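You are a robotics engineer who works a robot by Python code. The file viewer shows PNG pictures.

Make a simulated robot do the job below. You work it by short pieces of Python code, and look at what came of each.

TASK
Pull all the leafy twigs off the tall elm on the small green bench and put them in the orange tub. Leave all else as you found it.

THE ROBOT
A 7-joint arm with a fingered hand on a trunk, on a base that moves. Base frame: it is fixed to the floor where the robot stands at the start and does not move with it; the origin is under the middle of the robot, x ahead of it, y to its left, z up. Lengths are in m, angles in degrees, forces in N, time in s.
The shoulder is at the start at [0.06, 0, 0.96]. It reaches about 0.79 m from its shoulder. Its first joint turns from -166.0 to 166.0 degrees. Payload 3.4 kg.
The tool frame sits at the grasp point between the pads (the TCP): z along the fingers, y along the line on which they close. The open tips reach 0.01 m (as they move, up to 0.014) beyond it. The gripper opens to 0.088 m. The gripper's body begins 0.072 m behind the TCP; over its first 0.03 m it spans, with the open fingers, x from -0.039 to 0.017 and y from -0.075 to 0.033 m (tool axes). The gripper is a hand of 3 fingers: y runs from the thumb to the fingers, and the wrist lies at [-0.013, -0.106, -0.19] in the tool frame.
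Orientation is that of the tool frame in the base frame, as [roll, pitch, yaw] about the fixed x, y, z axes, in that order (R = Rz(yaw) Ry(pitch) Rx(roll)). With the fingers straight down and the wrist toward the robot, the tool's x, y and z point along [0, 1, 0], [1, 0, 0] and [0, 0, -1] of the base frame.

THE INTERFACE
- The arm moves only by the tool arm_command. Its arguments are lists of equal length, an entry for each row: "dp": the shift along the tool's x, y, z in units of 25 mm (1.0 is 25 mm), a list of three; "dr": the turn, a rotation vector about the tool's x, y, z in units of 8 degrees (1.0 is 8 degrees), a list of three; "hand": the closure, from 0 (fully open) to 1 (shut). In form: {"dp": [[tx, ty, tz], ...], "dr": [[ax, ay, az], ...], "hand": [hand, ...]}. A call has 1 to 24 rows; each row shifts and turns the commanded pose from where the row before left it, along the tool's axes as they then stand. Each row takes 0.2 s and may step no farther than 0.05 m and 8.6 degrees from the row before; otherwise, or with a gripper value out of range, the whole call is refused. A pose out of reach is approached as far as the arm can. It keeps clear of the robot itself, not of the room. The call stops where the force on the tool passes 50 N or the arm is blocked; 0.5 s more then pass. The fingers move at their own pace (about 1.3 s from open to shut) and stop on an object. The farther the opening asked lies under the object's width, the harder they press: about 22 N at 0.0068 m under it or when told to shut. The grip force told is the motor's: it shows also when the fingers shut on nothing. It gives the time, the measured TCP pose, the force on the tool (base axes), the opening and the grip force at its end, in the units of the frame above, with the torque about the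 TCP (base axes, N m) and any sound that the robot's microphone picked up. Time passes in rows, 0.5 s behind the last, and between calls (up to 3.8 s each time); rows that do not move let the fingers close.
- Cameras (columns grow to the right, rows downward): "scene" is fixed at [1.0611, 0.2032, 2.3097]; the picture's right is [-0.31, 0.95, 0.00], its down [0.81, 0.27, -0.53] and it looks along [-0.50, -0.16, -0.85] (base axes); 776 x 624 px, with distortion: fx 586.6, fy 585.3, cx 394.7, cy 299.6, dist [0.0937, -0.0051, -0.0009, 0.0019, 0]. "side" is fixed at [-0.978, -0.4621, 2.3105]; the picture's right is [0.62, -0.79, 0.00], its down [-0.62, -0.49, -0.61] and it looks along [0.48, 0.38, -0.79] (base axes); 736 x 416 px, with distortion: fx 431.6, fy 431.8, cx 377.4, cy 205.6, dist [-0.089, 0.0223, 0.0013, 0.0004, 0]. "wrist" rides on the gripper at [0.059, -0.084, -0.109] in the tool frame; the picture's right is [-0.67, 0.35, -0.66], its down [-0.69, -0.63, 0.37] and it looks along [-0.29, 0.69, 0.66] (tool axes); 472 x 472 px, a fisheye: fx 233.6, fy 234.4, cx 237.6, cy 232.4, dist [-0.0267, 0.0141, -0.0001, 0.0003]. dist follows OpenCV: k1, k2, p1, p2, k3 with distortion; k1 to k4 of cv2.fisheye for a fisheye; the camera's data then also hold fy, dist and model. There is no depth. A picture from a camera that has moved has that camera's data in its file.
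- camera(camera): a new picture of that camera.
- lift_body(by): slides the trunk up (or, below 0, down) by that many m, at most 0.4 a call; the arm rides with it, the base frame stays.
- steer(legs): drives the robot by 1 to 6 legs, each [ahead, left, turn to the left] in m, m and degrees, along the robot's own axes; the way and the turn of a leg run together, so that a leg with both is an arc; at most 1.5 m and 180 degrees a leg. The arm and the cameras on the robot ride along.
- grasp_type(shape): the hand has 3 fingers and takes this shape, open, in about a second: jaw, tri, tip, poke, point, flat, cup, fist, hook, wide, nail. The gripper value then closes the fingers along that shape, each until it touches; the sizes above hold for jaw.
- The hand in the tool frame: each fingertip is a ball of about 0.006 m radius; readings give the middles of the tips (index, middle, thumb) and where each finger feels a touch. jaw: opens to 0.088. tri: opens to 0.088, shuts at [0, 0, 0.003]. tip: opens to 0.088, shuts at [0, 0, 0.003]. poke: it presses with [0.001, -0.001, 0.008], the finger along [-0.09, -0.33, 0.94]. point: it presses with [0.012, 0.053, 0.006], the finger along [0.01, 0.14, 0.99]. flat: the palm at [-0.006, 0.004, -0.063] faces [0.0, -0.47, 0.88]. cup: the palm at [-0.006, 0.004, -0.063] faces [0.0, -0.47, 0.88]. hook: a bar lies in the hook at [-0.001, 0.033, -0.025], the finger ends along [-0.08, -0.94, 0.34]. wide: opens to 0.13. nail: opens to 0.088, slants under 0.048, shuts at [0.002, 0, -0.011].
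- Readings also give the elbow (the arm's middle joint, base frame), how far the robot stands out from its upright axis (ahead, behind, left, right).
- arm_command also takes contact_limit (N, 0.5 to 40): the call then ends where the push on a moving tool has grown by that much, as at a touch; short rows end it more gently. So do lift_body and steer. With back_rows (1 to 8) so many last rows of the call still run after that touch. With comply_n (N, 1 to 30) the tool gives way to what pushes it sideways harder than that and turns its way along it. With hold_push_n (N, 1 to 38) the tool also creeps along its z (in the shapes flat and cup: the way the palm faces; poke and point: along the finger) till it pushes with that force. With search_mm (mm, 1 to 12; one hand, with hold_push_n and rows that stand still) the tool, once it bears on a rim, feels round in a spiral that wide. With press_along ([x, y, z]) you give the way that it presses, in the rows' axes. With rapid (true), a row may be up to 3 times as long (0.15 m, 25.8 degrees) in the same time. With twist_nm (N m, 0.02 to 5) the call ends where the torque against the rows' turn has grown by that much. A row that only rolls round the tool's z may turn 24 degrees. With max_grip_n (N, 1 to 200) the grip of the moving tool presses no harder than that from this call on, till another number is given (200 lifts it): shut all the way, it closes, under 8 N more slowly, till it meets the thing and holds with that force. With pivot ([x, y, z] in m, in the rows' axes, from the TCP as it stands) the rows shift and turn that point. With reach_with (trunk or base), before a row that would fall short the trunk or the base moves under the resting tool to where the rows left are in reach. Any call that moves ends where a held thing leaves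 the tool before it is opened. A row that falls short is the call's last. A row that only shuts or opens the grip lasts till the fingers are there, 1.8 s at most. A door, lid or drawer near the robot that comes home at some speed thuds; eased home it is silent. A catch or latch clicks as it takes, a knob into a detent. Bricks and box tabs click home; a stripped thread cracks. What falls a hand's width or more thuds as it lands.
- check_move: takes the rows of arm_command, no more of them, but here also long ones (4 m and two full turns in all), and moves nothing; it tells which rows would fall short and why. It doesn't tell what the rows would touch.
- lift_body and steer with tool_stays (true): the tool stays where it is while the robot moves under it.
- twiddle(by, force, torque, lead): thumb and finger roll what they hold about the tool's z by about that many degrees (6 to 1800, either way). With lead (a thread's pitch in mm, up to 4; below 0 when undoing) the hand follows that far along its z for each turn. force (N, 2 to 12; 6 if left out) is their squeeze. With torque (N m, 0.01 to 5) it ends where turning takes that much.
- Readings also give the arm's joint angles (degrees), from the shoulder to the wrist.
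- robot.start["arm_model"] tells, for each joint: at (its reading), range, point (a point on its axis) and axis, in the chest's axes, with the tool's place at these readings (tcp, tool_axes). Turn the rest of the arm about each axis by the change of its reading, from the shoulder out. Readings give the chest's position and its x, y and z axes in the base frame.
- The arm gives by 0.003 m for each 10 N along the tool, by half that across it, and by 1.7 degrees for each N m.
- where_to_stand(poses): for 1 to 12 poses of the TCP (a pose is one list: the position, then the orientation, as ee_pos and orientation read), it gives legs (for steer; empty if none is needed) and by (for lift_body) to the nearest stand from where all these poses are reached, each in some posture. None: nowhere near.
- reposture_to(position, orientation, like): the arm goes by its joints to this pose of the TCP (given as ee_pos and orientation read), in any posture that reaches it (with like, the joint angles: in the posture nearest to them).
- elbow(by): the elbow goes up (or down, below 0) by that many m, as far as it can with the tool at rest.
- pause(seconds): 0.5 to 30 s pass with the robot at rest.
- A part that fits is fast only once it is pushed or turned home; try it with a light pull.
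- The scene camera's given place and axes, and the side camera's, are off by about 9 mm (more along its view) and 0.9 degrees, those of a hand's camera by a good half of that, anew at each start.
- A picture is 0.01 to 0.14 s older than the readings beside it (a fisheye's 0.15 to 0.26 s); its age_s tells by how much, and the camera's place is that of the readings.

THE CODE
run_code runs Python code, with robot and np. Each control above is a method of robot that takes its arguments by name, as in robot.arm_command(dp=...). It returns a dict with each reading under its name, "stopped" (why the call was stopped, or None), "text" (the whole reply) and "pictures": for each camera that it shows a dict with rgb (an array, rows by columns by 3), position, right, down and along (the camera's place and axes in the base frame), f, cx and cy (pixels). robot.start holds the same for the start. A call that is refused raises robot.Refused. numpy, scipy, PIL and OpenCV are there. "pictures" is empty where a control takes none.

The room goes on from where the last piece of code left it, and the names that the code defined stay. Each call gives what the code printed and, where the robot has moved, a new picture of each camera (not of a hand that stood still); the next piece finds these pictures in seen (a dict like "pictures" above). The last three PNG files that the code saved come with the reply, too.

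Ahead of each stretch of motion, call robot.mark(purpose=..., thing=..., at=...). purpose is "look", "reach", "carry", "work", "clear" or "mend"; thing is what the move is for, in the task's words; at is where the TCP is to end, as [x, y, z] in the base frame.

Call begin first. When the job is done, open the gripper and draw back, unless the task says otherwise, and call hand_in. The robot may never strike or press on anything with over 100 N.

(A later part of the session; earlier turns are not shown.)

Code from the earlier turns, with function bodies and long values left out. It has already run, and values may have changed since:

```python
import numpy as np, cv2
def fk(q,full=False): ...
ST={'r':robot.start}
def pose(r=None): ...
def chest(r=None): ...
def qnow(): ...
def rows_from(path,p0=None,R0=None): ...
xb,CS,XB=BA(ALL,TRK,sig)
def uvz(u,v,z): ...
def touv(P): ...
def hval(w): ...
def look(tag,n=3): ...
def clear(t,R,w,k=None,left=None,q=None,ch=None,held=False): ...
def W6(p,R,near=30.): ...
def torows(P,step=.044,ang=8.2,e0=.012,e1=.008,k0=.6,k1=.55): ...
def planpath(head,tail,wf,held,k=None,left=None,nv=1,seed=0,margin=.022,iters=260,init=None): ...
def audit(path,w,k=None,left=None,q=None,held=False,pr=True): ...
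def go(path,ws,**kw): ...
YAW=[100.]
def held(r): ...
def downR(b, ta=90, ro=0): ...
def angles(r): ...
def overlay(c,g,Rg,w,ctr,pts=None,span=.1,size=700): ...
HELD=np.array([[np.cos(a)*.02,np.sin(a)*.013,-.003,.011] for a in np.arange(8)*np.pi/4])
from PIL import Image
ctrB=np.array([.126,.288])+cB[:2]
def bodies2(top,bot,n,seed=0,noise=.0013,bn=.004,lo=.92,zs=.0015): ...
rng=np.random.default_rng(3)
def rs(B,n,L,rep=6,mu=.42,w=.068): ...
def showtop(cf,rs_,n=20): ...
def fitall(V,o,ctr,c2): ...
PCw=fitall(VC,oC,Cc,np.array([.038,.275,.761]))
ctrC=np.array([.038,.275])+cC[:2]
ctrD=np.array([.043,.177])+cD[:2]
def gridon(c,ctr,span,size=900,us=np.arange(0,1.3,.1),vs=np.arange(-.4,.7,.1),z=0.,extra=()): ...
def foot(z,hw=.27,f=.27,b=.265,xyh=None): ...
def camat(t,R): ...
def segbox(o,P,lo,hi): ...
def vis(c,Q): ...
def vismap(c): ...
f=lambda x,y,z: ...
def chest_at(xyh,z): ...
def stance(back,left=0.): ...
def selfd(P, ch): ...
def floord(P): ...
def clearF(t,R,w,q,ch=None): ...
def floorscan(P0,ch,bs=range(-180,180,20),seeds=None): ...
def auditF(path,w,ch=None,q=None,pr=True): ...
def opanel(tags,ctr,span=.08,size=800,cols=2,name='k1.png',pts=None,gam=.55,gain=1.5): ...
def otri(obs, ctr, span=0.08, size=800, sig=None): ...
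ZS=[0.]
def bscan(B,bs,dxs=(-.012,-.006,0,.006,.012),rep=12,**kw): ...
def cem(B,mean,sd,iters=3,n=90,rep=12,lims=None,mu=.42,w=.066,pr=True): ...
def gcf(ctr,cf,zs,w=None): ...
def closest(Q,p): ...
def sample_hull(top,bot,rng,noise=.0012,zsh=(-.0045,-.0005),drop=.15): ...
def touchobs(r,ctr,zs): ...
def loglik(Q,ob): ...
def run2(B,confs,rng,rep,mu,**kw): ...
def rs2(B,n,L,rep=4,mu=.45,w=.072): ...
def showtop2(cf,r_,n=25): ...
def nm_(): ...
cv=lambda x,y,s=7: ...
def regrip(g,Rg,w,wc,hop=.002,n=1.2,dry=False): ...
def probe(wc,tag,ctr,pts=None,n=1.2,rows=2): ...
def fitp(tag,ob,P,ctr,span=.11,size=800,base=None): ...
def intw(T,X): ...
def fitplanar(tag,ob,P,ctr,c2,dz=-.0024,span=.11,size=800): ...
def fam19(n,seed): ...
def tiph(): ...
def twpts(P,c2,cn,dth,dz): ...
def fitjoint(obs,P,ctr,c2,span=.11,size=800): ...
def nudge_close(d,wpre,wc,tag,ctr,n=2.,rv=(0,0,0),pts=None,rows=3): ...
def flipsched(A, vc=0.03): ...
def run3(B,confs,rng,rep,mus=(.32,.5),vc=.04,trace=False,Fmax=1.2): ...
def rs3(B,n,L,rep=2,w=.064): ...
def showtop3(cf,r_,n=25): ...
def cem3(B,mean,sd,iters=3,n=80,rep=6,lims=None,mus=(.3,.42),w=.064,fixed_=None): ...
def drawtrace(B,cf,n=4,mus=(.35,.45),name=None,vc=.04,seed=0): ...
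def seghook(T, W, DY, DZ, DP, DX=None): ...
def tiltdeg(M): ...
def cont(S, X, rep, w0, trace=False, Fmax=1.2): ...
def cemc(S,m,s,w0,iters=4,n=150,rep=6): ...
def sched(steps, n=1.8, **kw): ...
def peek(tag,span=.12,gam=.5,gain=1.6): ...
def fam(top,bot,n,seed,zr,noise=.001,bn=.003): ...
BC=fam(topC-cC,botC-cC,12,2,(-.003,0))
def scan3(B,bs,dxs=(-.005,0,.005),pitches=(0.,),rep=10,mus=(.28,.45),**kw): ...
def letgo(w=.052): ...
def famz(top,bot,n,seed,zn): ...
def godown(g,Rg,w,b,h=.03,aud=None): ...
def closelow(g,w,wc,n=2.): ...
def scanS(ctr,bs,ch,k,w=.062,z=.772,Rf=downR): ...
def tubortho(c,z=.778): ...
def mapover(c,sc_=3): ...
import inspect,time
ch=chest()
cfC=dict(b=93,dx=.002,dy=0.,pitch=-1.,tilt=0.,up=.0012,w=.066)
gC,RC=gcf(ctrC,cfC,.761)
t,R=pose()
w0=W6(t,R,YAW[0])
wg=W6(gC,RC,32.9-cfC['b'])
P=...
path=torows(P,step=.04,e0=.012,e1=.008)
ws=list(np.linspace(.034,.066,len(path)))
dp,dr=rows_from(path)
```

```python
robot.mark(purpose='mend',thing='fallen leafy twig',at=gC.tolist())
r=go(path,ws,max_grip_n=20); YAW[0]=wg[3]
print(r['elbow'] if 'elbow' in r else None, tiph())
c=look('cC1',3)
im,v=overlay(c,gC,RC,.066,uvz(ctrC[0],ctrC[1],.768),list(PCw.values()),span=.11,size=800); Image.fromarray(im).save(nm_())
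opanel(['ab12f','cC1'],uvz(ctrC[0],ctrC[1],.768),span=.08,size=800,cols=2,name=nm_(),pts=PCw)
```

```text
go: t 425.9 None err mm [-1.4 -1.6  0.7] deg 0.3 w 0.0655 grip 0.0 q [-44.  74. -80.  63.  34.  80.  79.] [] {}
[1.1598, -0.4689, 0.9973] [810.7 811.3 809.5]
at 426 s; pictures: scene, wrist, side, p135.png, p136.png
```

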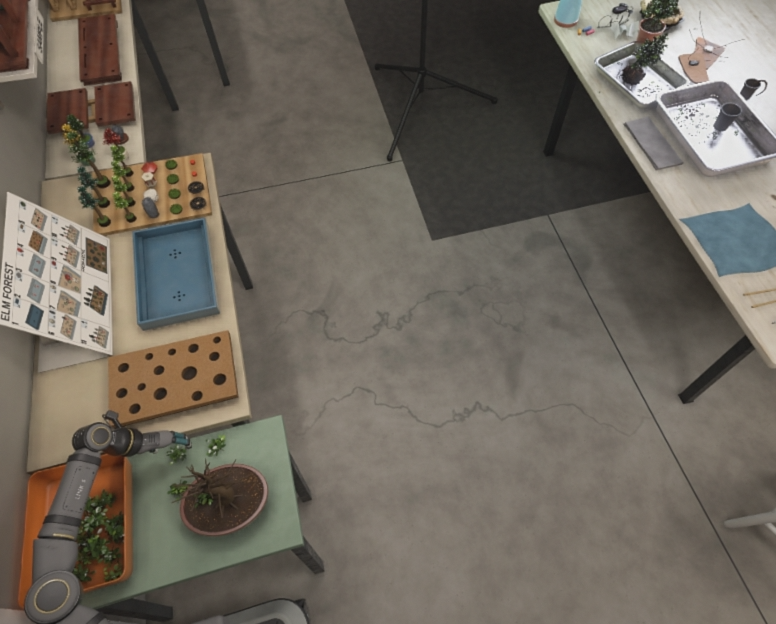

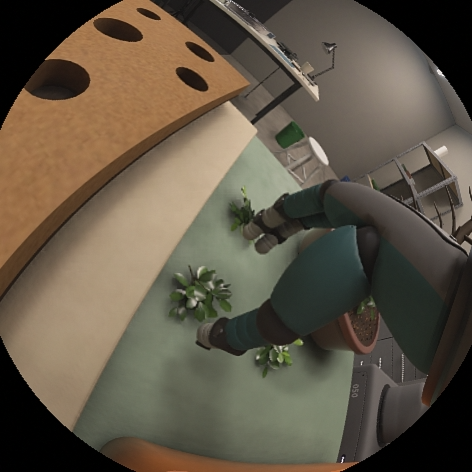

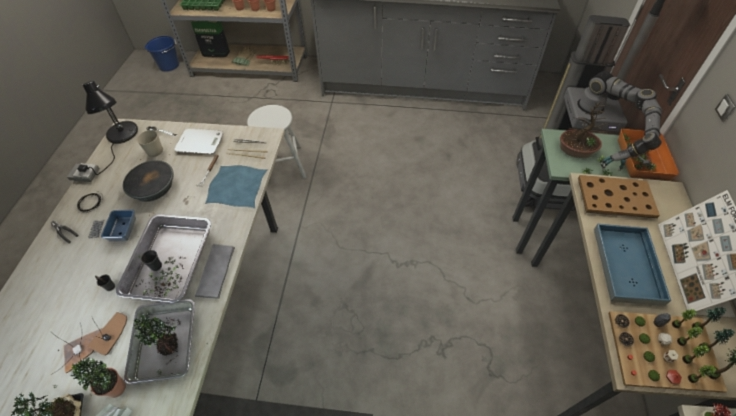

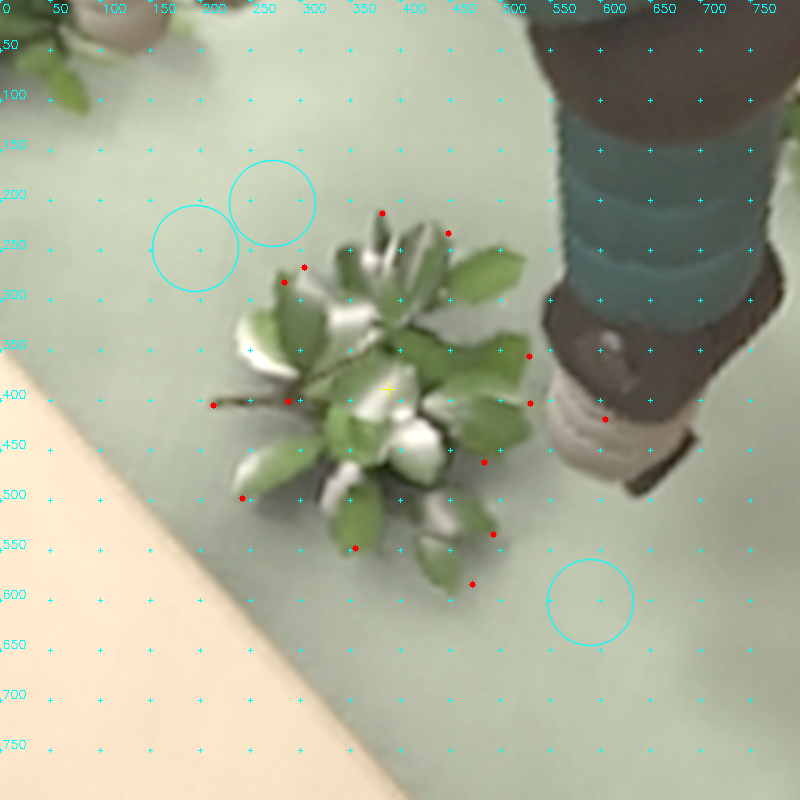

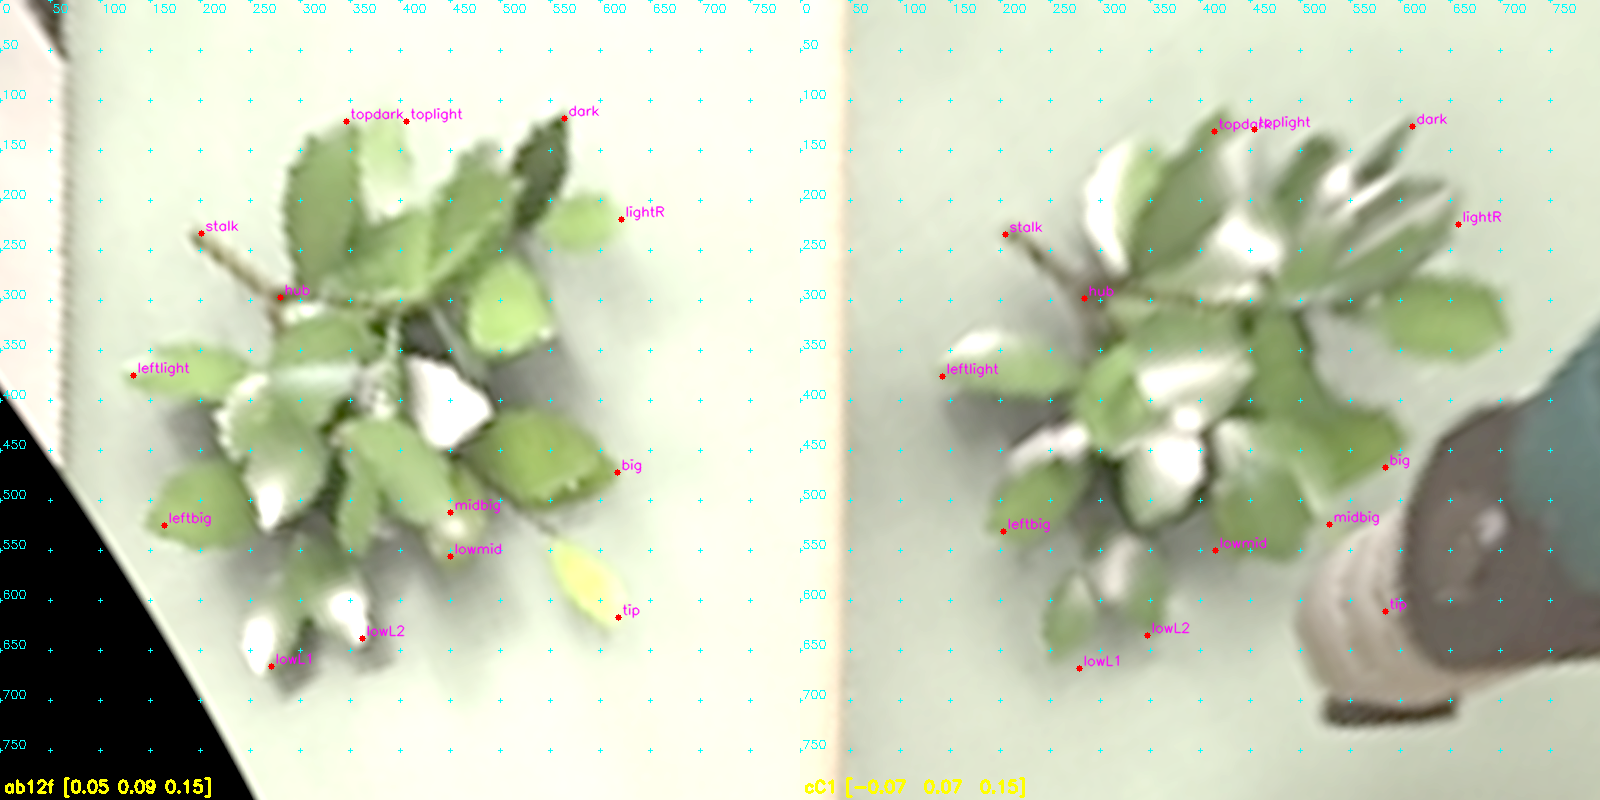

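```python
ZS[0]=.761
cc=uvz(ctrC[0],ctrC[1],.768)
obsC={'ab12f':dict(stalk=(193,233),topdark=(345,122),toplight=(395,120),dark=(565,117),lightR=(620,220),light=(545,335),big=(617,472),midbig=(450,512),lowL1=(272,680),lowL2=(365,648),leftbig=(150,530),leftlight=(122,372),hi=(268,530),mid2=(490,145),lf2=(310,140,12)),
 'cC1':dict(stalk=(207,230),topdark=(422,110),toplight=(462,120),dark=(612,122),lightR=(655,200),light=(708,325),big=(603,447),midbig=(505,548),lowL1=(262,665),lowL2=(345,630),leftbig=(198,535),leftlight=(143,368),hi=(365,528),mid2=(530,135),lf2=(335,140,12))}
PC2=otri(obsC,cc)
V=BC[0]['V']; print((V[np.abs(V).sum(1)>0]*1000).round(0), {k:v for k,v in BC[0].items() if k in('c','x0','com')})
```

```text
big [21.5  4.7  4.6] {'ab12f': [1, -5], 'cC1': [-1, 5]}
dark [ 17.8 -23.9  12.5] {'ab12f': [-1, 5], 'cC1': [1, -5]}
hi [-8.5 18.2 18. ] {'ab12f': [0, -2], 'cC1': [0, 2]}
leftbig [-22.1  16.   12.7] {'ab12f': [-1, 5], 'cC1': [1, -5]}
leftlight [-26.5  -1.6   9.3] {'ab12f': [0, 2], 'cC1': [0, -2]}
lf2 [ -7.8 -23.9   9.9] {'ab12f': [-1, 4], 'cC1': [1, -4]}
light [18.7  3.9 24.7] {'ab12f': [1, -11], 'cC1': [-1, 11]}
lightR [ 22.9 -16.4  10.8] {'ab12f': [1, -6], 'cC1': [-1, 6]}
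lowL1 [-13.3  26.6   5.3] {'ab12f': [0, 0], 'cC1': [0, 0]}
lowL2 [-4.4 22.7  3.9] {'ab12f': [0, -1], 'cC1': [0, 1]}
mid2 [ 10.4 -22.7  11.5] {'ab12f': [0, -2], 'cC1': [0, 2]}
midbig [ 7.  16.2 13.6] {'ab12f': [-1, 20], 'cC1': [1, -20]}
stalk [-19.9 -15.8   8.5] {'ab12f': [0, 4], 'cC1': [0, -4]}
topdark [ -2.2 -21.8  15.7] {'ab12f': [1, -6], 'cC1': [-1, 6]}
toplight [  2.2 -22.1  14.7] {'ab12f': [0, 1], 'cC1': [0, -1]}
{'ab12f': [-2.0, 6.0], 'cC1': [2.0, -6.0]}
[[-20.  18.  -3.]
 [-29.   2.  -0.]
 [-22. -14.   3.]
 [-13. -26.  -3.]
 [ 20. -18.  -7.]
 [ 21.  -2.  -7.]
 [ 23.  16.   2.]
 [ 16.  24.   6.]
 [  0.  26.   2.]
 [ -2.  23.   7.]
 [  8. -14.   7.]
 [ 14.   4.   8.]
 [-12. -10.   5.]
 [ -8.   7.  -7.]
 [ 11.  -8.  -7.]
 [ -2. -10.  -7.]
 [  5. -15.  -7.]] {}
at 426 s; pictures: none, as the robot has not moved
```

```python
topC=np.array([touv(p)-[ctrC[0],ctrC[1],.761] for p in PC2.values()]+[[.021,.0196,.0027],[.0037,.0132,.0024]])
botC=np.array([[-.006,-.007,0],[0,.01,0],[.008,0,0]])
t0=time.time()
BC2=fam(topC,botC,8,1,(-.003,.0005))
print(time.time()-t0)
bs=[75,85,95,105,120]
print(scan3(BC2,bs,dxs=(-.006,-.002,.002,.006),pitches=(-1.,),rep=12,up=.0012)); print(time.time()-t0)
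```

```text
1.9199986457824707
[[0.     0.1667 0.25   0.0833]
 [0.0833 0.     0.25   0.0833]
 [0.     0.     0.1667 0.0833]
 [0.     0.     0.     0.25  ]
 [0.     0.25   0.4167 0.3333]]
6.692364454269409
at 426 s; pictures: none, as the robot has not moved
```

```python
bs=list(range(0,360,15))
A1=scan3(BC2,bs,dxs=(-.008,0,.008),pitches=(-1.,),rep=8,up=.0012)
A2=scan3(BC2,bs,dxs=(-.008,0,.008),pitches=(-1.,),rep=8,up=.0012,dz=0.)
A3=scan3(BC2,bs,dxs=(-.008,0,.008),pitches=(-1.,),rep=8,up=.0012,dz=.012,w1=.038,w2=.024)
for b,a1,a2,a3 in zip(bs,A1,A2,A3): print(b,a1.round(1),a2.round(1),a3.round(1))
drawtrace(BC2,dict(b=93,dx=.002,pitch=-1.,up=.0012,w=.066,w1=.030,w2=.018,dz=.014),n=3)
```

```text
0 [0.1 0.5 0.2] [0.1 0.5 0.4] [0.1 0.5 0.1]
15 [0.1 0.4 0.4] [0.  0.2 0.5] [0.  0.2 0.5]
30 [0.1 0.5 0.1] [0.  0.4 0. ] [0.1 0.4 0.1]
45 [0.  0.  0.2] [0. 0. 0.] [0. 0. 0.]
60 [0.1 0.1 0.1] [0. 0. 0.] [0.  0.1 0. ]
75 [0.  0.1 0. ] [0.  0.2 0.1] [0.1 0.  0.2]
90 [0.  0.2 0.1] [0.  0.2 0. ] [0.  0.4 0.2]
105 [0. 0. 0.] [0. 0. 0.] [0.  0.5 0.5]
120 [0.  0.5 0. ] [0. 0. 0.] [0.  0.6 0.1]
135 [0.  0.6 0. ] [0.  0.2 0. ] [0.  0.2 0. ]
150 [0.1 0.8 0.5] [0.2 0.2 0. ] [0.  0.5 0.4]
165 [0.2 0.2 0.2] [0.1 0.4 0.1] [0.  0.2 0.2]
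180 [0.  0.4 0.2] [0.1 0.4 0.1] [0.  0.5 0.2]
195 [0.1 0.6 0.4] [0.1 0.4 0.4] [0.1 0.4 0.2]
210 [0.  0.4 0. ] [0.  0.2 0. ] [0.2 0.5 0.1]
225 [0.  0.1 0.1] [0.  0.4 0. ] [0.  0.4 0. ]
240 [0.  0.2 0.1] [0.1 0.  0. ] [0.  0.4 0.1]
255 [0.  0.4 0. ] [0.1 0.  0. ] [0.1 0.9 0.5]
270 [0.  0.4 0.2] [0.1 0.  0. ] [0.2 0.8 0.4]
285 [0.1 0.2 0.4] [0.  0.  0.1] [0.2 0.6 0.5]
300 [0.1 0.4 0. ] [0.  0.1 0. ] [0.  0.6 0.1]
315 [0.2 0.9 0.4] [0.  0.1 0.1] [0.  0.8 0. ]
330 [0.1 0.5 0.4] [0.  0.4 0.6] [0.1 0.5 0.4]
345 [0.4 0.8 0. ] [0.1 0.8 0.4] [0.6 0.5 0.1]
at 426 s; pictures: p137.png
```

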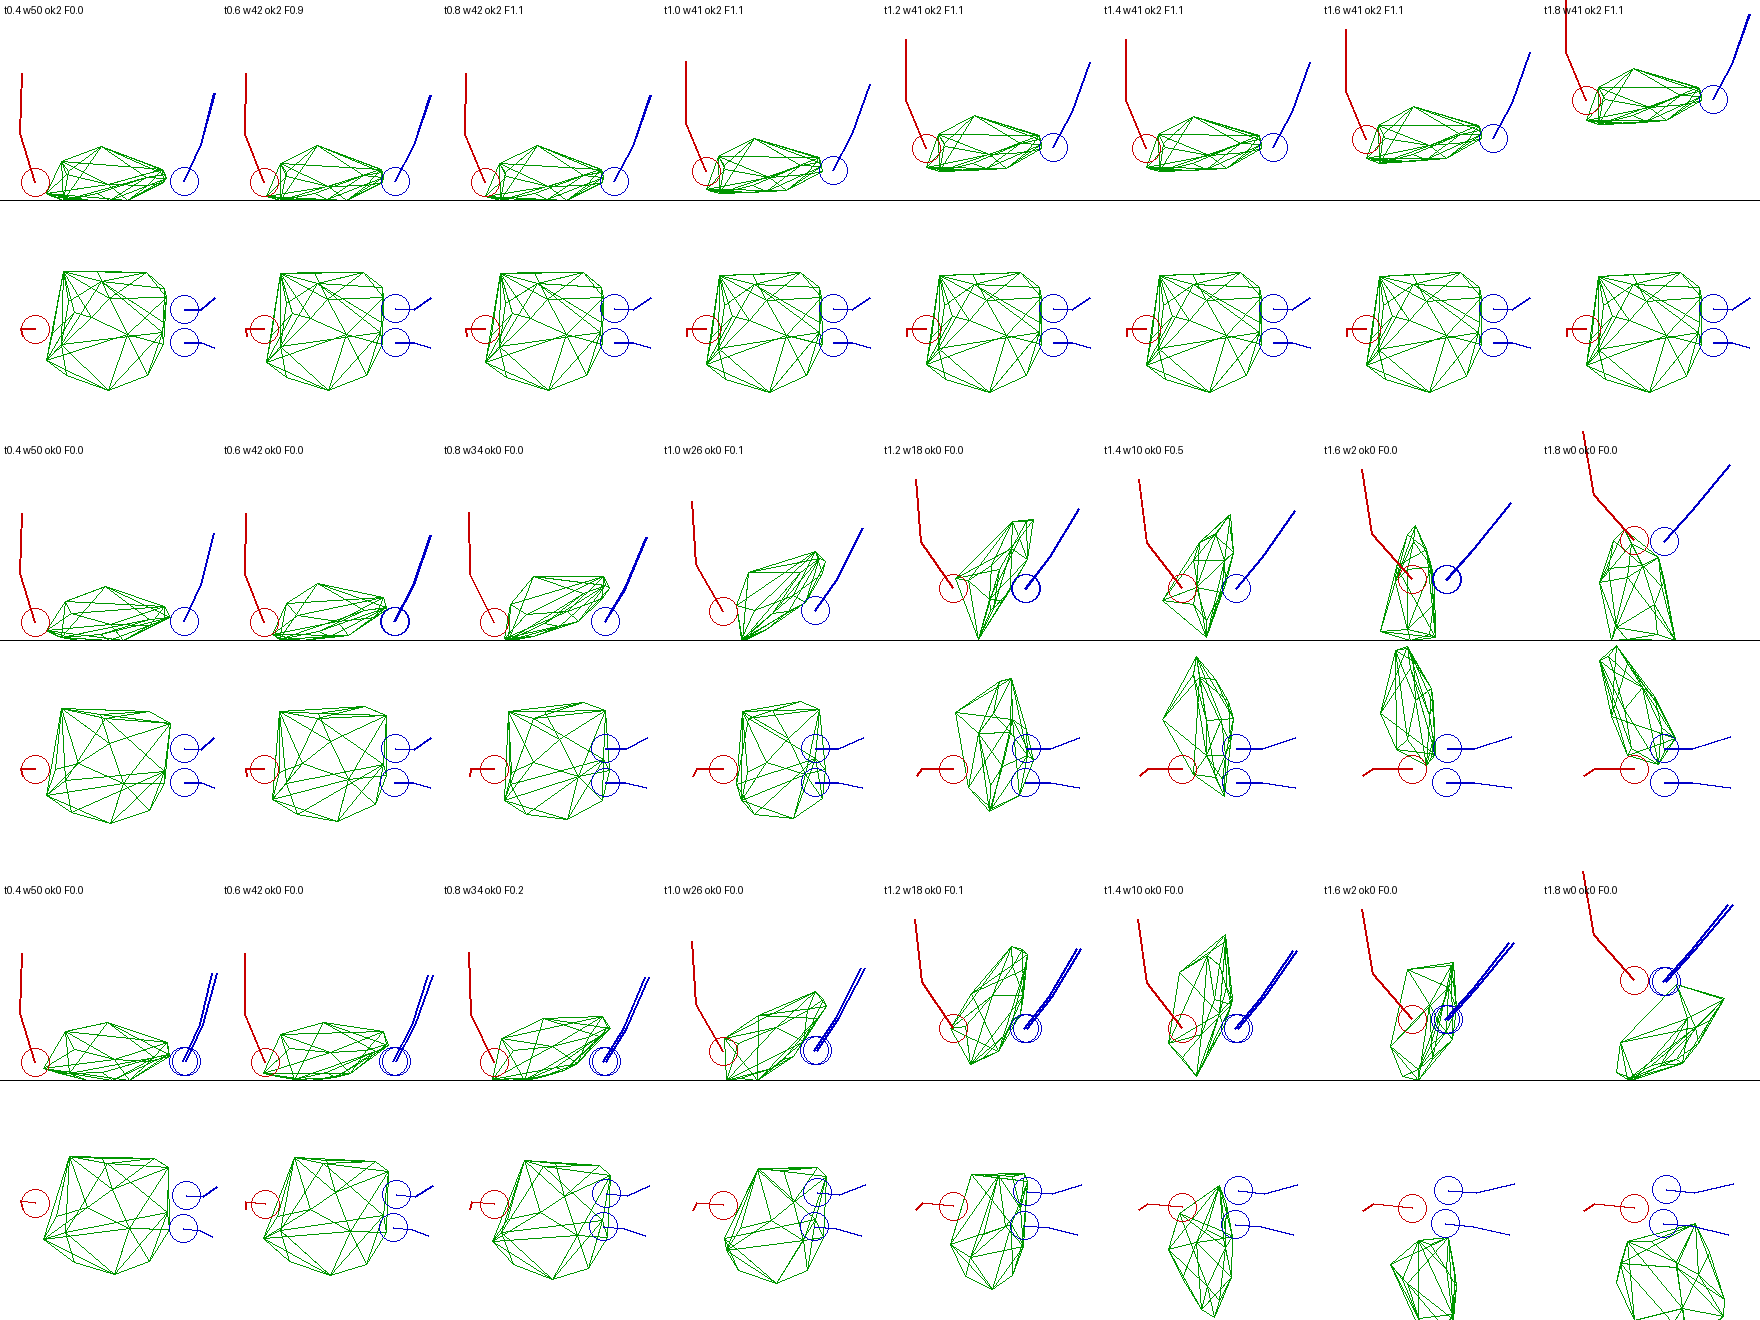

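```python
t0=time.time()
BC2=fam(topC,botC,16,2,(-.003,.0005))
cf1=cem3(BC2,dict(b=100,dx=.002,pitch=-1,up=.002,w1=.036,w2=.022,dz=.014,sy=0.,dp=0.),dict(b=14,dx=.004,pitch=5,up=.002,w1=.006,w2=.006,dz=.006,sy=.004,dp=8),iters=5,n=100,rep=6,lims=dict(b=(72,122),up=(.001,.02)),w=.066)
print(time.time()-t0)
```

```text
0 mean 0.13 elite 0.54 {'b': (104.6, 12.5), 'dx': (2.0, 3.2), 'pitch': (0.9, 3.3), 'up': (1.9, 1.3), 'w1': (34.5, 6.0), 'w2': (22.3, 6.2), 'dz': (13.0, 5.1), 'sy': (0.3, 3.6), 'dp': (-0.7, 7.8)}
1 mean 0.22 elite 0.62 {'b': (107.0, 10.1), 'dx': (1.2, 3.0), 'pitch': (1.7, 2.4), 'up': (1.7, 0.9), 'w1': (36.1, 4.8), 'w2': (24.2, 6.3), 'dz': (14.3, 3.7), 'sy': (-0.5, 3.3), 'dp': (-0.4, 7.3)}
2 mean 0.40 elite 0.86 {'b': (107.5, 9.3), 'dx': (0.6, 2.2), 'pitch': (1.1, 2.0), 'up': (1.5, 0.7), 'w1': (36.8, 4.6), 'w2': (27.2, 5.5), 'dz': (15.9, 3.2), 'sy': (-0.3, 2.7), 'dp': (-3.4, 7.0)}
3 mean 0.54 elite 0.94 {'b': (108.6, 8.3), 'dx': (0.9, 1.8), 'pitch': (1.4, 1.8), 'up': (1.6, 0.5), 'w1': (37.2, 3.6), 'w2': (27.6, 5.2), 'dz': (16.0, 2.6), 'sy': (-1.0, 2.5), 'dp': (-4.3, 7.5)}
4 mean 0.59 elite 0.92 {'b': (109.4, 8.0), 'dx': (0.9, 1.7), 'pitch': (0.5, 1.7), 'up': (1.5, 0.5), 'w1': (37.9, 3.4), 'w2': (28.3, 5.0), 'dz': (15.0, 2.7), 'sy': (-2.0, 2.2), 'dp': (-6.5, 6.9)}
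80.23019576072693
at 426 s; pictures: none, as the robot has not moved
```

```python
cf1=cem3(BC2,dict(b=109,dx=.001,pitch=.5,up=.0015,w1=.038,w2=.028,dz=.015,sy=-.002,dp=-5.),dict(b=8,dx=.002,pitch=2,up=.0006,w1=.004,w2=.005,dz=.003,sy=.003,dp=7),iters=4,n=80,rep=8,lims=dict(b=(72,120),up=(.001,.02)),w=.066)
print(cf1)
for cf in [cf1,{**cf1,'dp':0.,'sy':0.},{**cf1,'dp':0.,'sy':0.,'b':97}]:
    print((run3(BC2,[cf]*3,rng,16,(.28,.45))>0).mean(),(run3(BC,[cf]*3,rng,16,(.28,.45))>0).mean())
drawtrace(BC2,cf1,n=3)
```

```text
0 mean 0.59 elite 0.94 {'b': (109.4, 7.2), 'dx': (0.9, 1.6), 'pitch': (1.0, 1.7), 'up': (1.5, 0.5), 'w1': (38.3, 3.5), 'w2': (29.1, 4.4), 'dz': (16.3, 2.4), 'sy': (-2.1, 2.7), 'dp': (-6.9, 6.7)}
1 mean 0.64 elite 0.96 {'b': (106.2, 5.8), 'dx': (0.1, 1.3), 'pitch': (0.6, 1.3), 'up': (1.4, 0.4), 'w1': (38.0, 2.8), 'w2': (31.5, 3.9), 'dz': (15.5, 1.9), 'sy': (-2.1, 2.8), 'dp': (-4.5, 6.4)}
2 mean 0.75 elite 1.00 {'b': (104.5, 5.3), 'dx': (-0.2, 1.2), 'pitch': (0.9, 0.9), 'up': (1.4, 0.3), 'w1': (37.0, 2.3), 'w2': (33.4, 3.4), 'dz': (15.9, 1.7), 'sy': (-2.8, 2.5), 'dp': (-7.6, 5.9)}
3 mean 0.83 elite 1.00 {'b': (103.9, 4.6), 'dx': (-0.5, 1.1), 'pitch': (0.9, 0.9), 'up': (1.3, 0.3), 'w1': (36.9, 2.3), 'w2': (33.1, 3.1), 'dz': (15.7, 1.6), 'sy': (-3.3, 2.2), 'dp': (-7.0, 5.3)}
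{'dy': 0.0, 'tilt': 0.0, 'pitch': 0.9068231453551807, 'up': 0.0013442665883245902, 'w': 0.066, 'b': 103.89159031286869, 'dx': -0.00047949926312655184, 'w1': 0.036944233567426835, 'w2': 0.033136381902928023, 'dz': 0.01570426053654699, 'sy': -0.0032945277546481376, 'dp': -6.957079033910739}
0.9375 0.3958333333333333
0.9375 0.1875
0.9166666666666666 0.20833333333333334
at 426 s; pictures: p138.png
```

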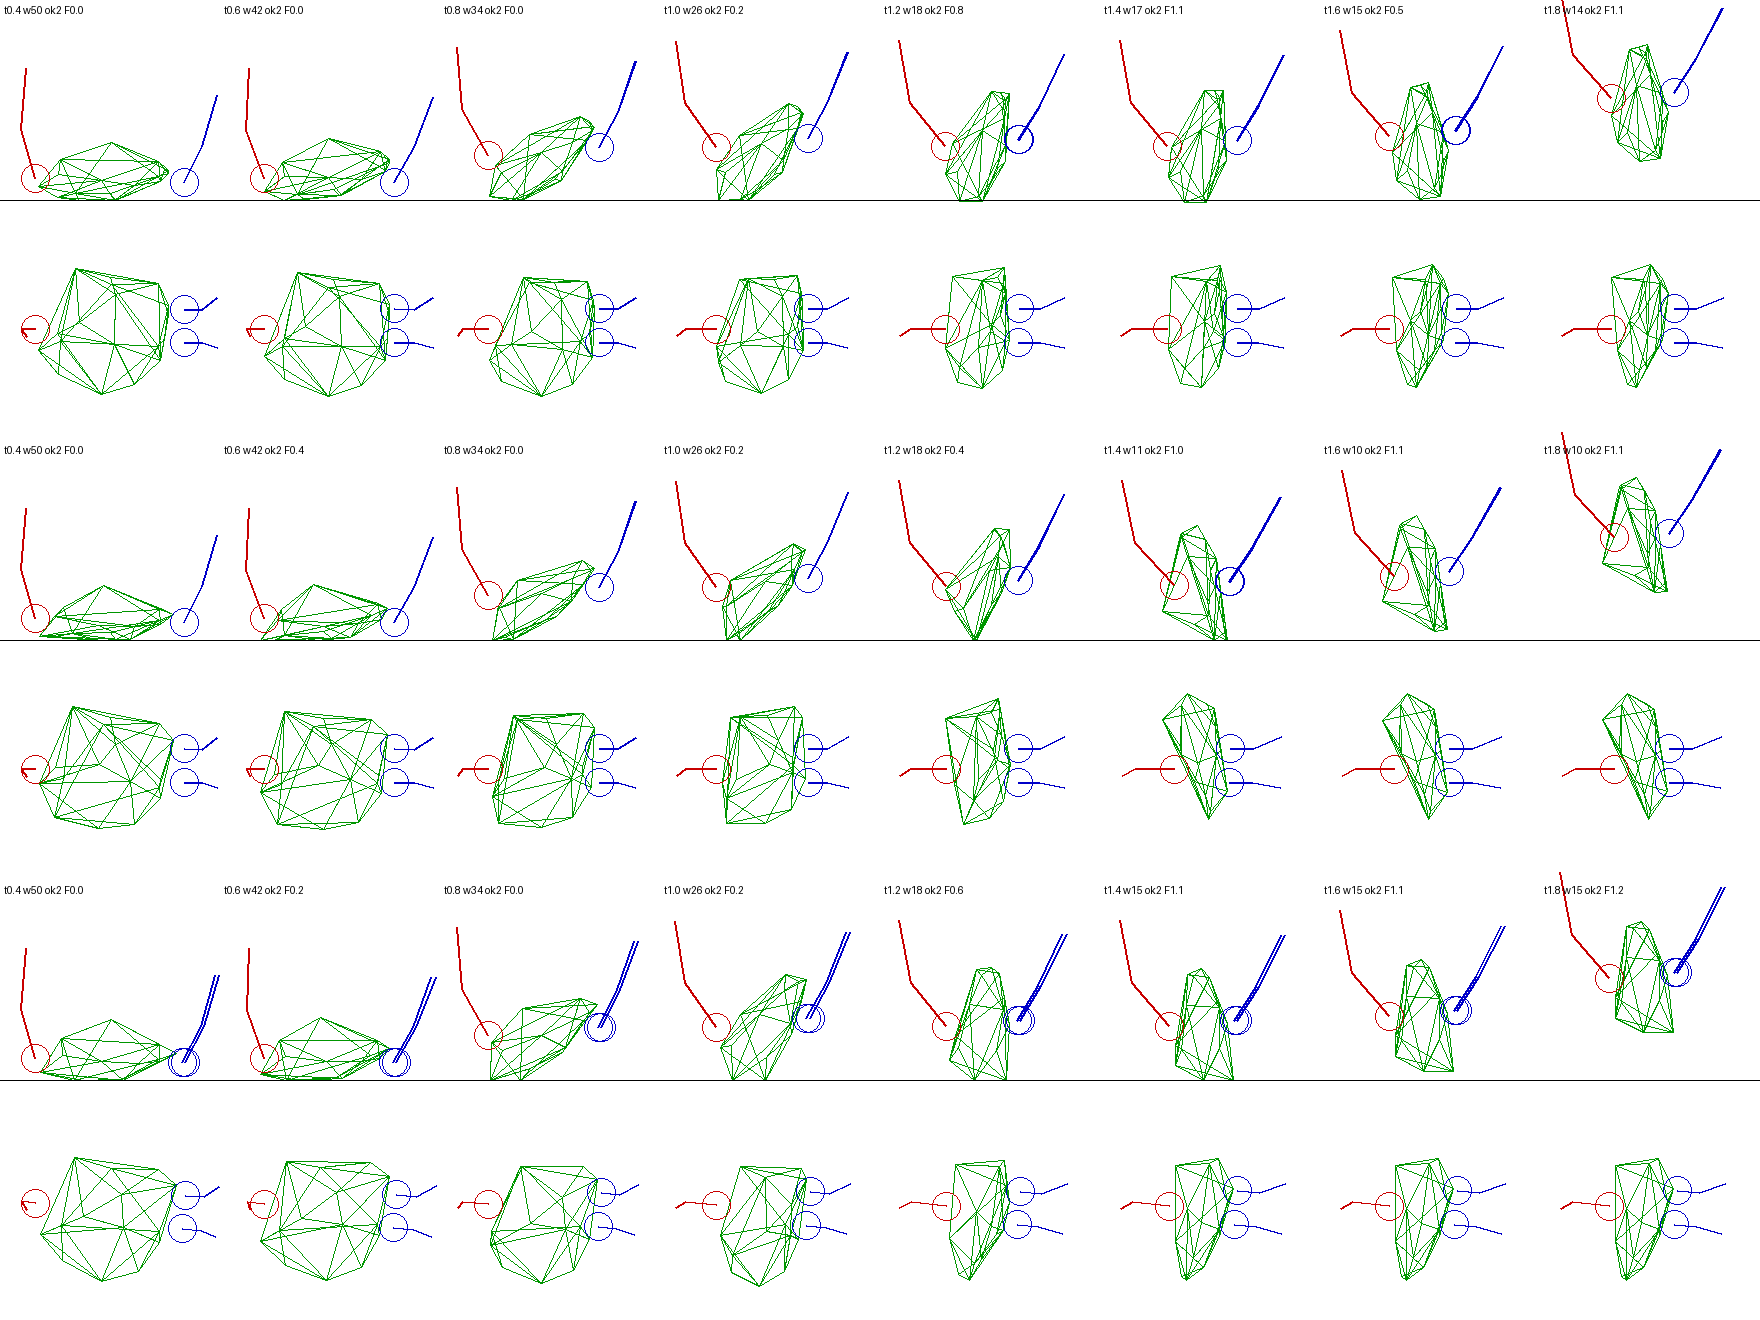

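```python
cfC=dict(b=102,dx=0.,dy=0.,pitch=0.,tilt=0.,up=.0012,w=.066)
gC,RC=gcf(ctrC,cfC,.761); print(touv(gC))
audB=lambda path,w: audit(path,w,1,left=[13,6,16])
r=godown(gC,RC,.066,cfC['b'],h=.018,aud=audB)
if r and not r['stopped']:
    c=look('cC2',2)
    im,v=overlay(c,*pose(),r['grip_width'],cc,list(PC2.values()),span=.11,size=800); Image.fromarray(im).save(nm_())
```

```text
[0.035  0.279  0.7718]
rows 4 clear wood/leaf/room [0.1   0.026 0.002] at [0 3 3] ikerr 0.0001 jump 5 margin 31 [-41.  78. -78.  60.  37.  83.  88.]
go: t 427.9 None err mm [ 1.2  0.6 -1.1] deg 0.2 w 0.0662 grip 0.0 q [-41.  78. -77.  60.  36.  83.  88.] [] {}
tips [769.4 770.  769.2] None
at 428 s; pictures: scene, wrist, side, p139.png
```

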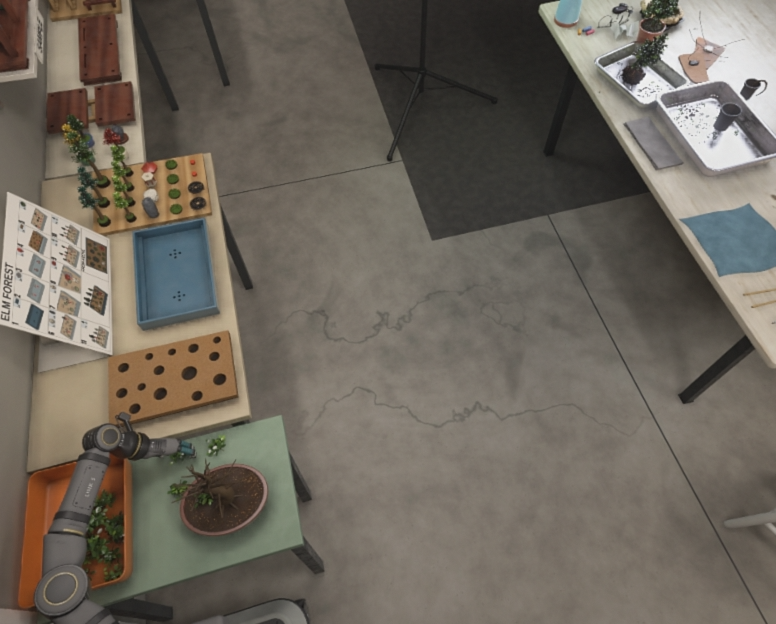

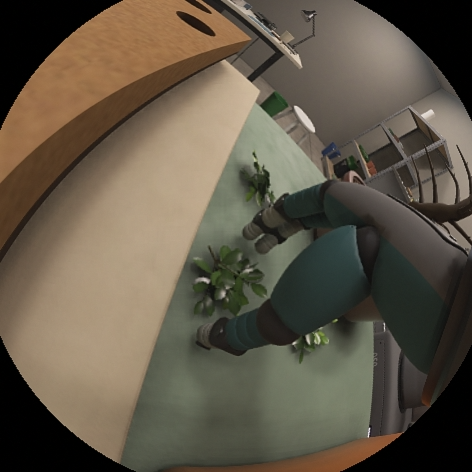

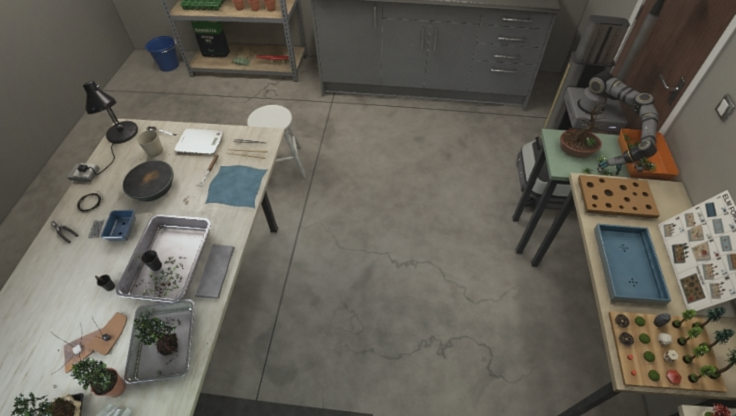

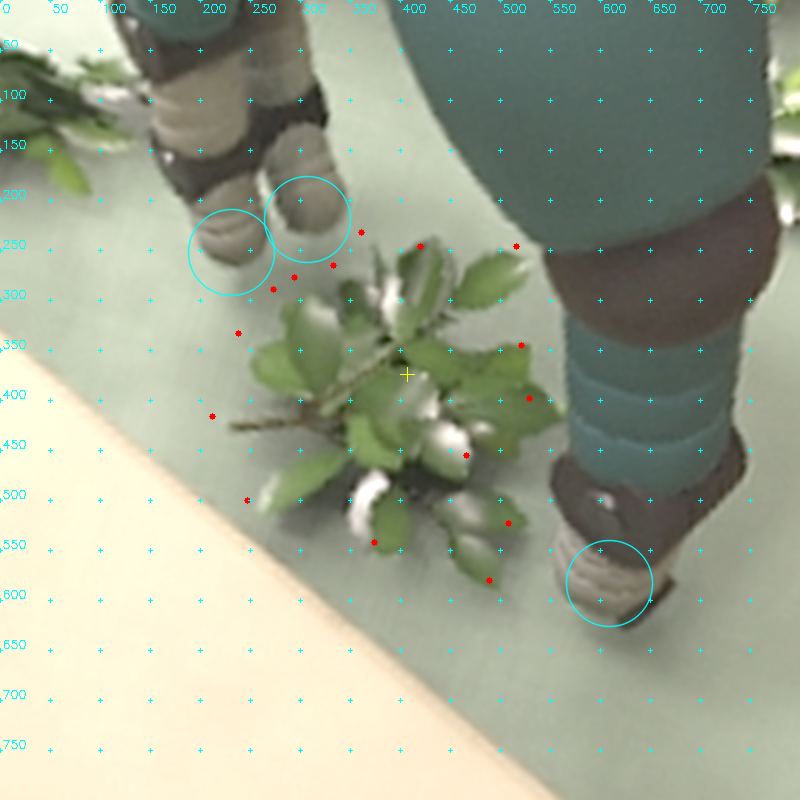

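```python
g=pose()[0].copy(); g[:2]=gC[:2]; g[2]-=.001
r=closelow(g,.066,.037,2.)
c=look('cC3',2)
im,v=overlay(c,*pose(),r['grip_width'],cc,list(PC2.values()),span=.11,size=800); Image.fromarray(im).save(nm_())
```

```text
w 0.047 grip 2.3 F [-0.13, 0.08, 0.23] z 0.7724
   index {'p': [4.3, 22.9, 5.2], 'lat': -15, 'down': 32}
   middle {'p': [-9.7, 23.9, 4.0], 'lat': -10, 'down': -1}
   thumb {'p': [1.8, -25.9, 3.0], 'lat': 18, 'down': 0}
[[0.0054, 0.0268, 0.0027], [-0.0088, 0.029, 0.0041], [-0.0003, -0.0321, 0.0029]] 429.9 None tips [769.8 768.4 769.4]
at 430 s; pictures: scene, wrist, side, p140.png
```

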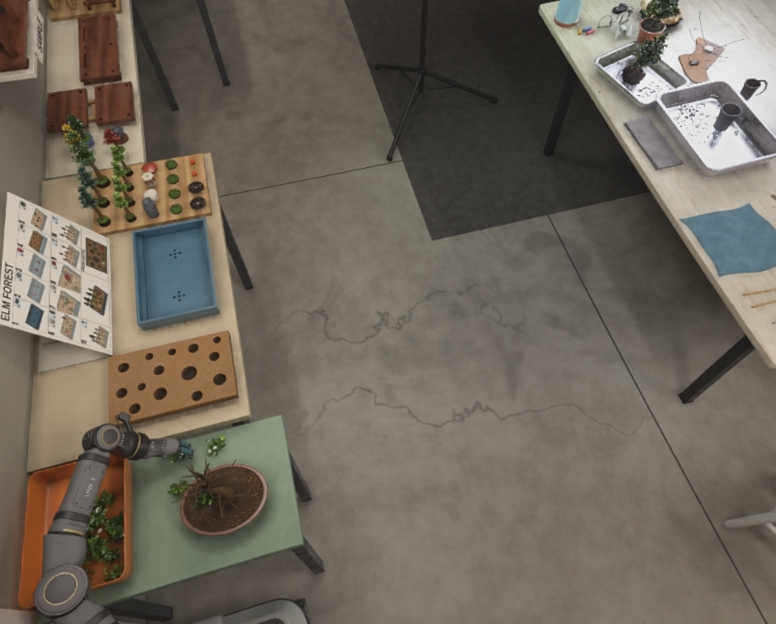

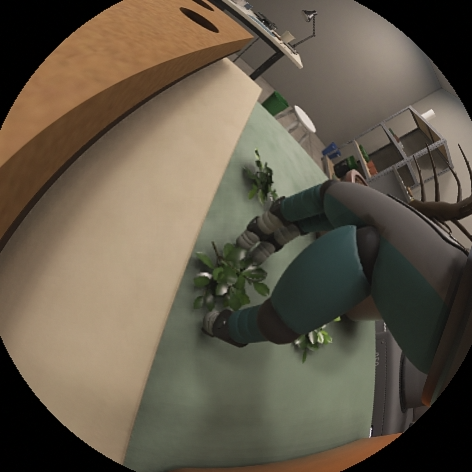

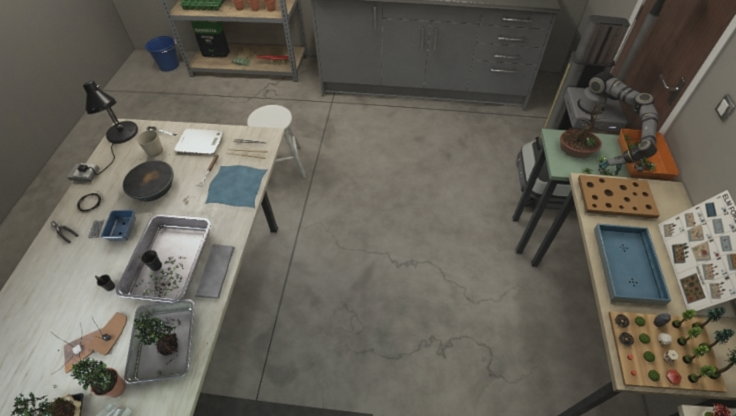

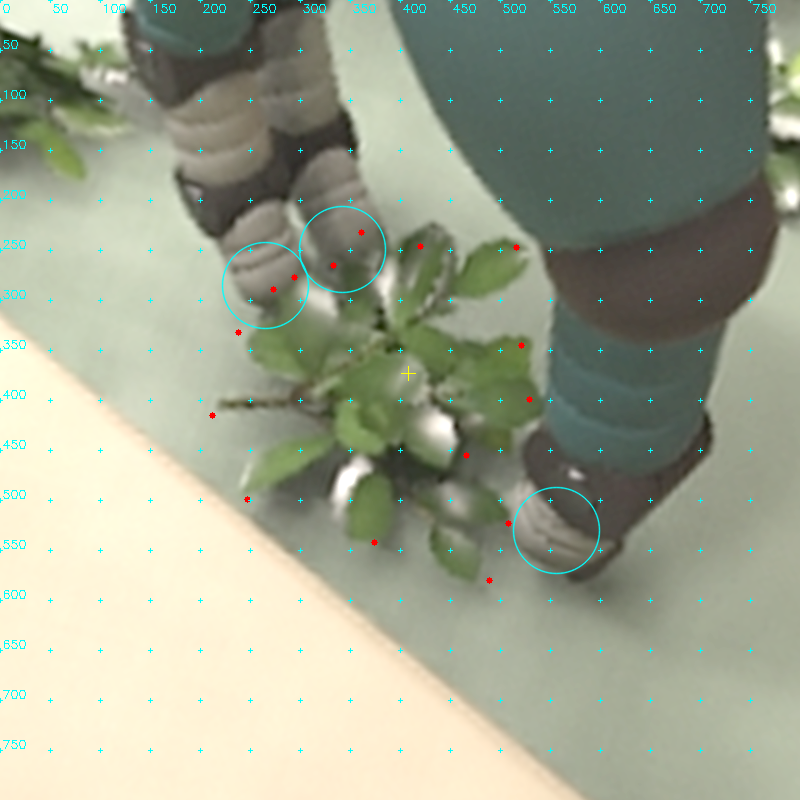

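```python
def plancarry(k,uv,b,z,w,ta=90,top=.878,lift=.06,start=None,left=None,head=None):
    t,R=start or pose(); w0=W6(t,R,YAW[0]); e=uvz(uv[0],uv[1],z); we=W6(e,downR(b,ta),32.9-b); hd=[w0]+(head or [w0+np.r_[0,0,lift,0,0,0]])
    P,c=planpath(hd,[we+np.r_[0,0,top-z,0,0,0],we],lambda s:w,True,k=k,left=left,margin=.018,iters=120,nv=1)
    path=torows(P,step=.03,e0=.005,e1=.008); o=audit(path,w,k,left=left,held=True); print(' end open',np.round(clear(e,downR(b,ta),w+.02,k,[]),3),'cost %.3f'%c)
    return path,we,o
print(HELD.round(3))
for uv,b,ta in [((.085,.465),60,90),((.085,.465),45,90),((.085,.47),30,88),((.085,.45),75,95)]:
    print(uv,b,ta); p_,we,o=plancarry(1,uv,b,.797,.047,ta,left=[13,6,16])
```

```text
[[ 0.02   0.    -0.003  0.011]
 [ 0.014  0.009 -0.003  0.011]
 [ 0.     0.013 -0.003  0.011]
 [-0.014  0.009 -0.003  0.011]
 [-0.02   0.    -0.003  0.011]
 [-0.014 -0.009 -0.003  0.011]
 [-0.    -0.013 -0.003  0.011]
 [ 0.014 -0.009 -0.003  0.011]]
(0.085, 0.465) 60 90
rows 16 clear wood/leaf/room [ 0.064  0.035 -0.049] at [ 7  0 15] ikerr 0.0002 jump 8 margin 30 [-77.  69. -79.  84.  34.  64.  67.]
 end open [ 0.1    0.1   -0.003] cost 0.790
(0.085, 0.465) 45 90
rows 15 clear wood/leaf/room [ 0.077  0.035 -0.044] at [ 6  0 14] ikerr 0.0002 jump 9 margin 30 [-81.  64. -77.  93.  35.  51.  52.]
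 end open [0.1   0.1   0.005] cost 0.546
(0.085, 0.47) 30 88
rows 16 clear wood/leaf/room [ 0.09   0.035 -0.021] at [ 4  0 15] ikerr 0.0002 jump 8 margin 29 [-80.  55. -73.  98.  35.  40.  35.]
 end open [0.1   0.1   0.009] cost 0.435
(0.085, 0.45) 75 95
rows 22 clear wood/leaf/room [ 0.011  0.035 -0.048] at [ 8  0 19] ikerr 0.0002 jump 11 margin 19 [-72.  74. -80.  75.  30.  75.  82.]
 end open [ 0.1    0.1   -0.018] cost 1.213
at 430 s; pictures: none, as the robot has not moved
```

```python
print(touv(np.array(ST['r']['elbow'])), np.round(ST['r']['joint angles']))
def armuv(q):
    cp,cR=chest(); _,_,pts,_=fk(q,True); return touv(pts@cR.T+cp).round(3)
print(armuv(qnow()))
for uv,b,ta in [((.085,.47),30,88),((.085,.46),10,85),((.1,.45),0,82)]:
    print(uv,b,ta); p_,we,o=plancarry(1,uv,b,.797,.047,ta,left=[13,6,16]); print(armuv(o[3])[[1,3,4,5]], o[0][:,2].round(3))
```

```text
[0.3324 0.4467 0.9765] [-41.  78. -77.  60.  36.  83.  88.]
[[0.548 0.306 0.778]
 [0.548 0.306 0.931]
 [0.491 0.356 0.948]
 [0.333 0.449 0.978]
 [0.228 0.45  0.98 ]
 [0.027 0.386 0.962]
 [0.035 0.345 0.906]]
(0.085, 0.47) 30 88
rows 16 clear wood/leaf/room [ 0.09   0.035 -0.021] at [ 4  0 15] ikerr 0.0002 jump 8 margin 29 [-80.  55. -73.  98.  35.  40.  35.]
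 end open [0.1   0.1   0.009] cost 0.435
[[0.548 0.306 0.931]
 [0.479 0.517 1.073]
 [0.376 0.533 1.059]
 [0.177 0.508 0.99 ]] [ 0.006  0.006  0.009  0.033  0.036  0.024  0.018  0.014  0.013  0.012  0.011  0.009  0.002 -0.01  -0.017 -0.021]
(0.085, 0.46) 10 85
rows 18 clear wood/leaf/room [0.1   0.035 0.006] at [0 0 0] ikerr 0.0002 jump 8 margin 29 [-72.  41. -63. 103.  38.  30.   6.]
 end open [0.1   0.1   0.004] cost 0.437
[[0.548 0.306 0.931]
 [0.463 0.472 1.117]
 [0.361 0.483 1.093]
 [0.175 0.463 0.995]] [0.006 0.006 0.009 0.031 0.034 0.023 0.017 0.015 0.017 0.02  0.018 0.018 0.019 0.027 0.022 0.012 0.008 0.008]
(0.1, 0.45) 0 82
rows 19 clear wood/leaf/room [0.1   0.035 0.006] at [0 0 0] ikerr 0.0002 jump 8 margin 29 [-68.  35. -59. 107.  40.  30. -10.]
 end open [0.1   0.1   0.018] cost 0.454
[[0.548 0.306 0.931]
 [0.46  0.446 1.136]
 [0.358 0.455 1.109]
 [0.178 0.437 1.   ]] [0.006 0.006 0.011 0.03  0.043 0.036 0.031 0.03  0.025 0.024 0.022 0.018 0.02  0.02  0.026 0.023 0.023 0.022 0.022]
at 430 s; pictures: none, as the robot has not moved
```

```python
p_,we,o=plancarry(1,(.092,.455),8,.798,.047,84,top=.875,lift=.07,left=[13,6,16])
print(np.round([touv(p) for p,_ in p_],3)); print(o[0][:,2].round(3))
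dp,dr=rows_from(p_); cm=robot.check_move(dp=dp,dr=dr,hand=[hval(.037)]*len(dp)); print(cm['text'][:60])
if o[0][:,2].min()>.004 and 'every row' in cm['text']:
    robot.mark(purpose='mend',thing='fallen leafy twig',at=p_[-1][0].tolist())
    r=go(p_,.030,max_grip_n=2.); angles(r); print(touv(pose()[0]))
    if not r['stopped']: YAW[0]=we[3]
    if held(r):
        peek('cC4'); letgo(.064)
```

```text
rows 18 clear wood/leaf/room [0.095 0.035 0.006] at [4 0 0] ikerr 0.0002 jump 8 margin 29 [-72.  39. -63. 105.  38.  30.   3.]
 end open [0.1  0.1  0.01] cost 0.440
[[0.036 0.279 0.779]
 [0.036 0.279 0.791]
 [0.037 0.28  0.813]
 [0.041 0.284 0.842]
 [0.05  0.296 0.86 ]
 [0.056 0.31  0.866]
 [0.061 0.325 0.869]
 [0.065 0.34  0.871]
 [0.069 0.355 0.873]
 [0.073 0.371 0.873]
 [0.076 0.387 0.874]
 [0.08  0.402 0.873]
 [0.084 0.418 0.87 ]
 [0.087 0.433 0.865]
 [0.091 0.449 0.851]
 [0.092 0.455 0.825]
 [0.092 0.455 0.808]
 [0.092 0.455 0.798]]
[0.006 0.006 0.011 0.036 0.034 0.023 0.018 0.019 0.022 0.027 0.024 0.02  0.018 0.022 0.026 0.019 0.015 0.015]
every row is in reach
fingertips at the last pose, as now be
go: t 434.1 None err mm [0.1 1.2 1.6] deg 0.3 w 0.0462 grip 2.3 q [-72.  39. -64. 105.  39.  31.   2.] [] {'touch': [[0.0037, 0.0221, 0.0059], [-0.0106, 0.0238, 0.0031], [0.0013, -0.0258, 0.0041]]}
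w 0.0462 grip 2.3 F None z 0.7996
   index {'p': [3.7, 22.1, 5.9], 'lat': -21, 'down': 36}
   middle {'p': [-10.6, 23.8, 3.1], 'lat': -14, 'down': 1}
   thumb {'p': [1.3, -25.8, 4.1], 'lat': 20, 'down': 12}
[0.0927 0.4541 0.7996]
released 435.5 0.0638 None None
at 436 s; pictures: scene, wrist, side, p141.png
```

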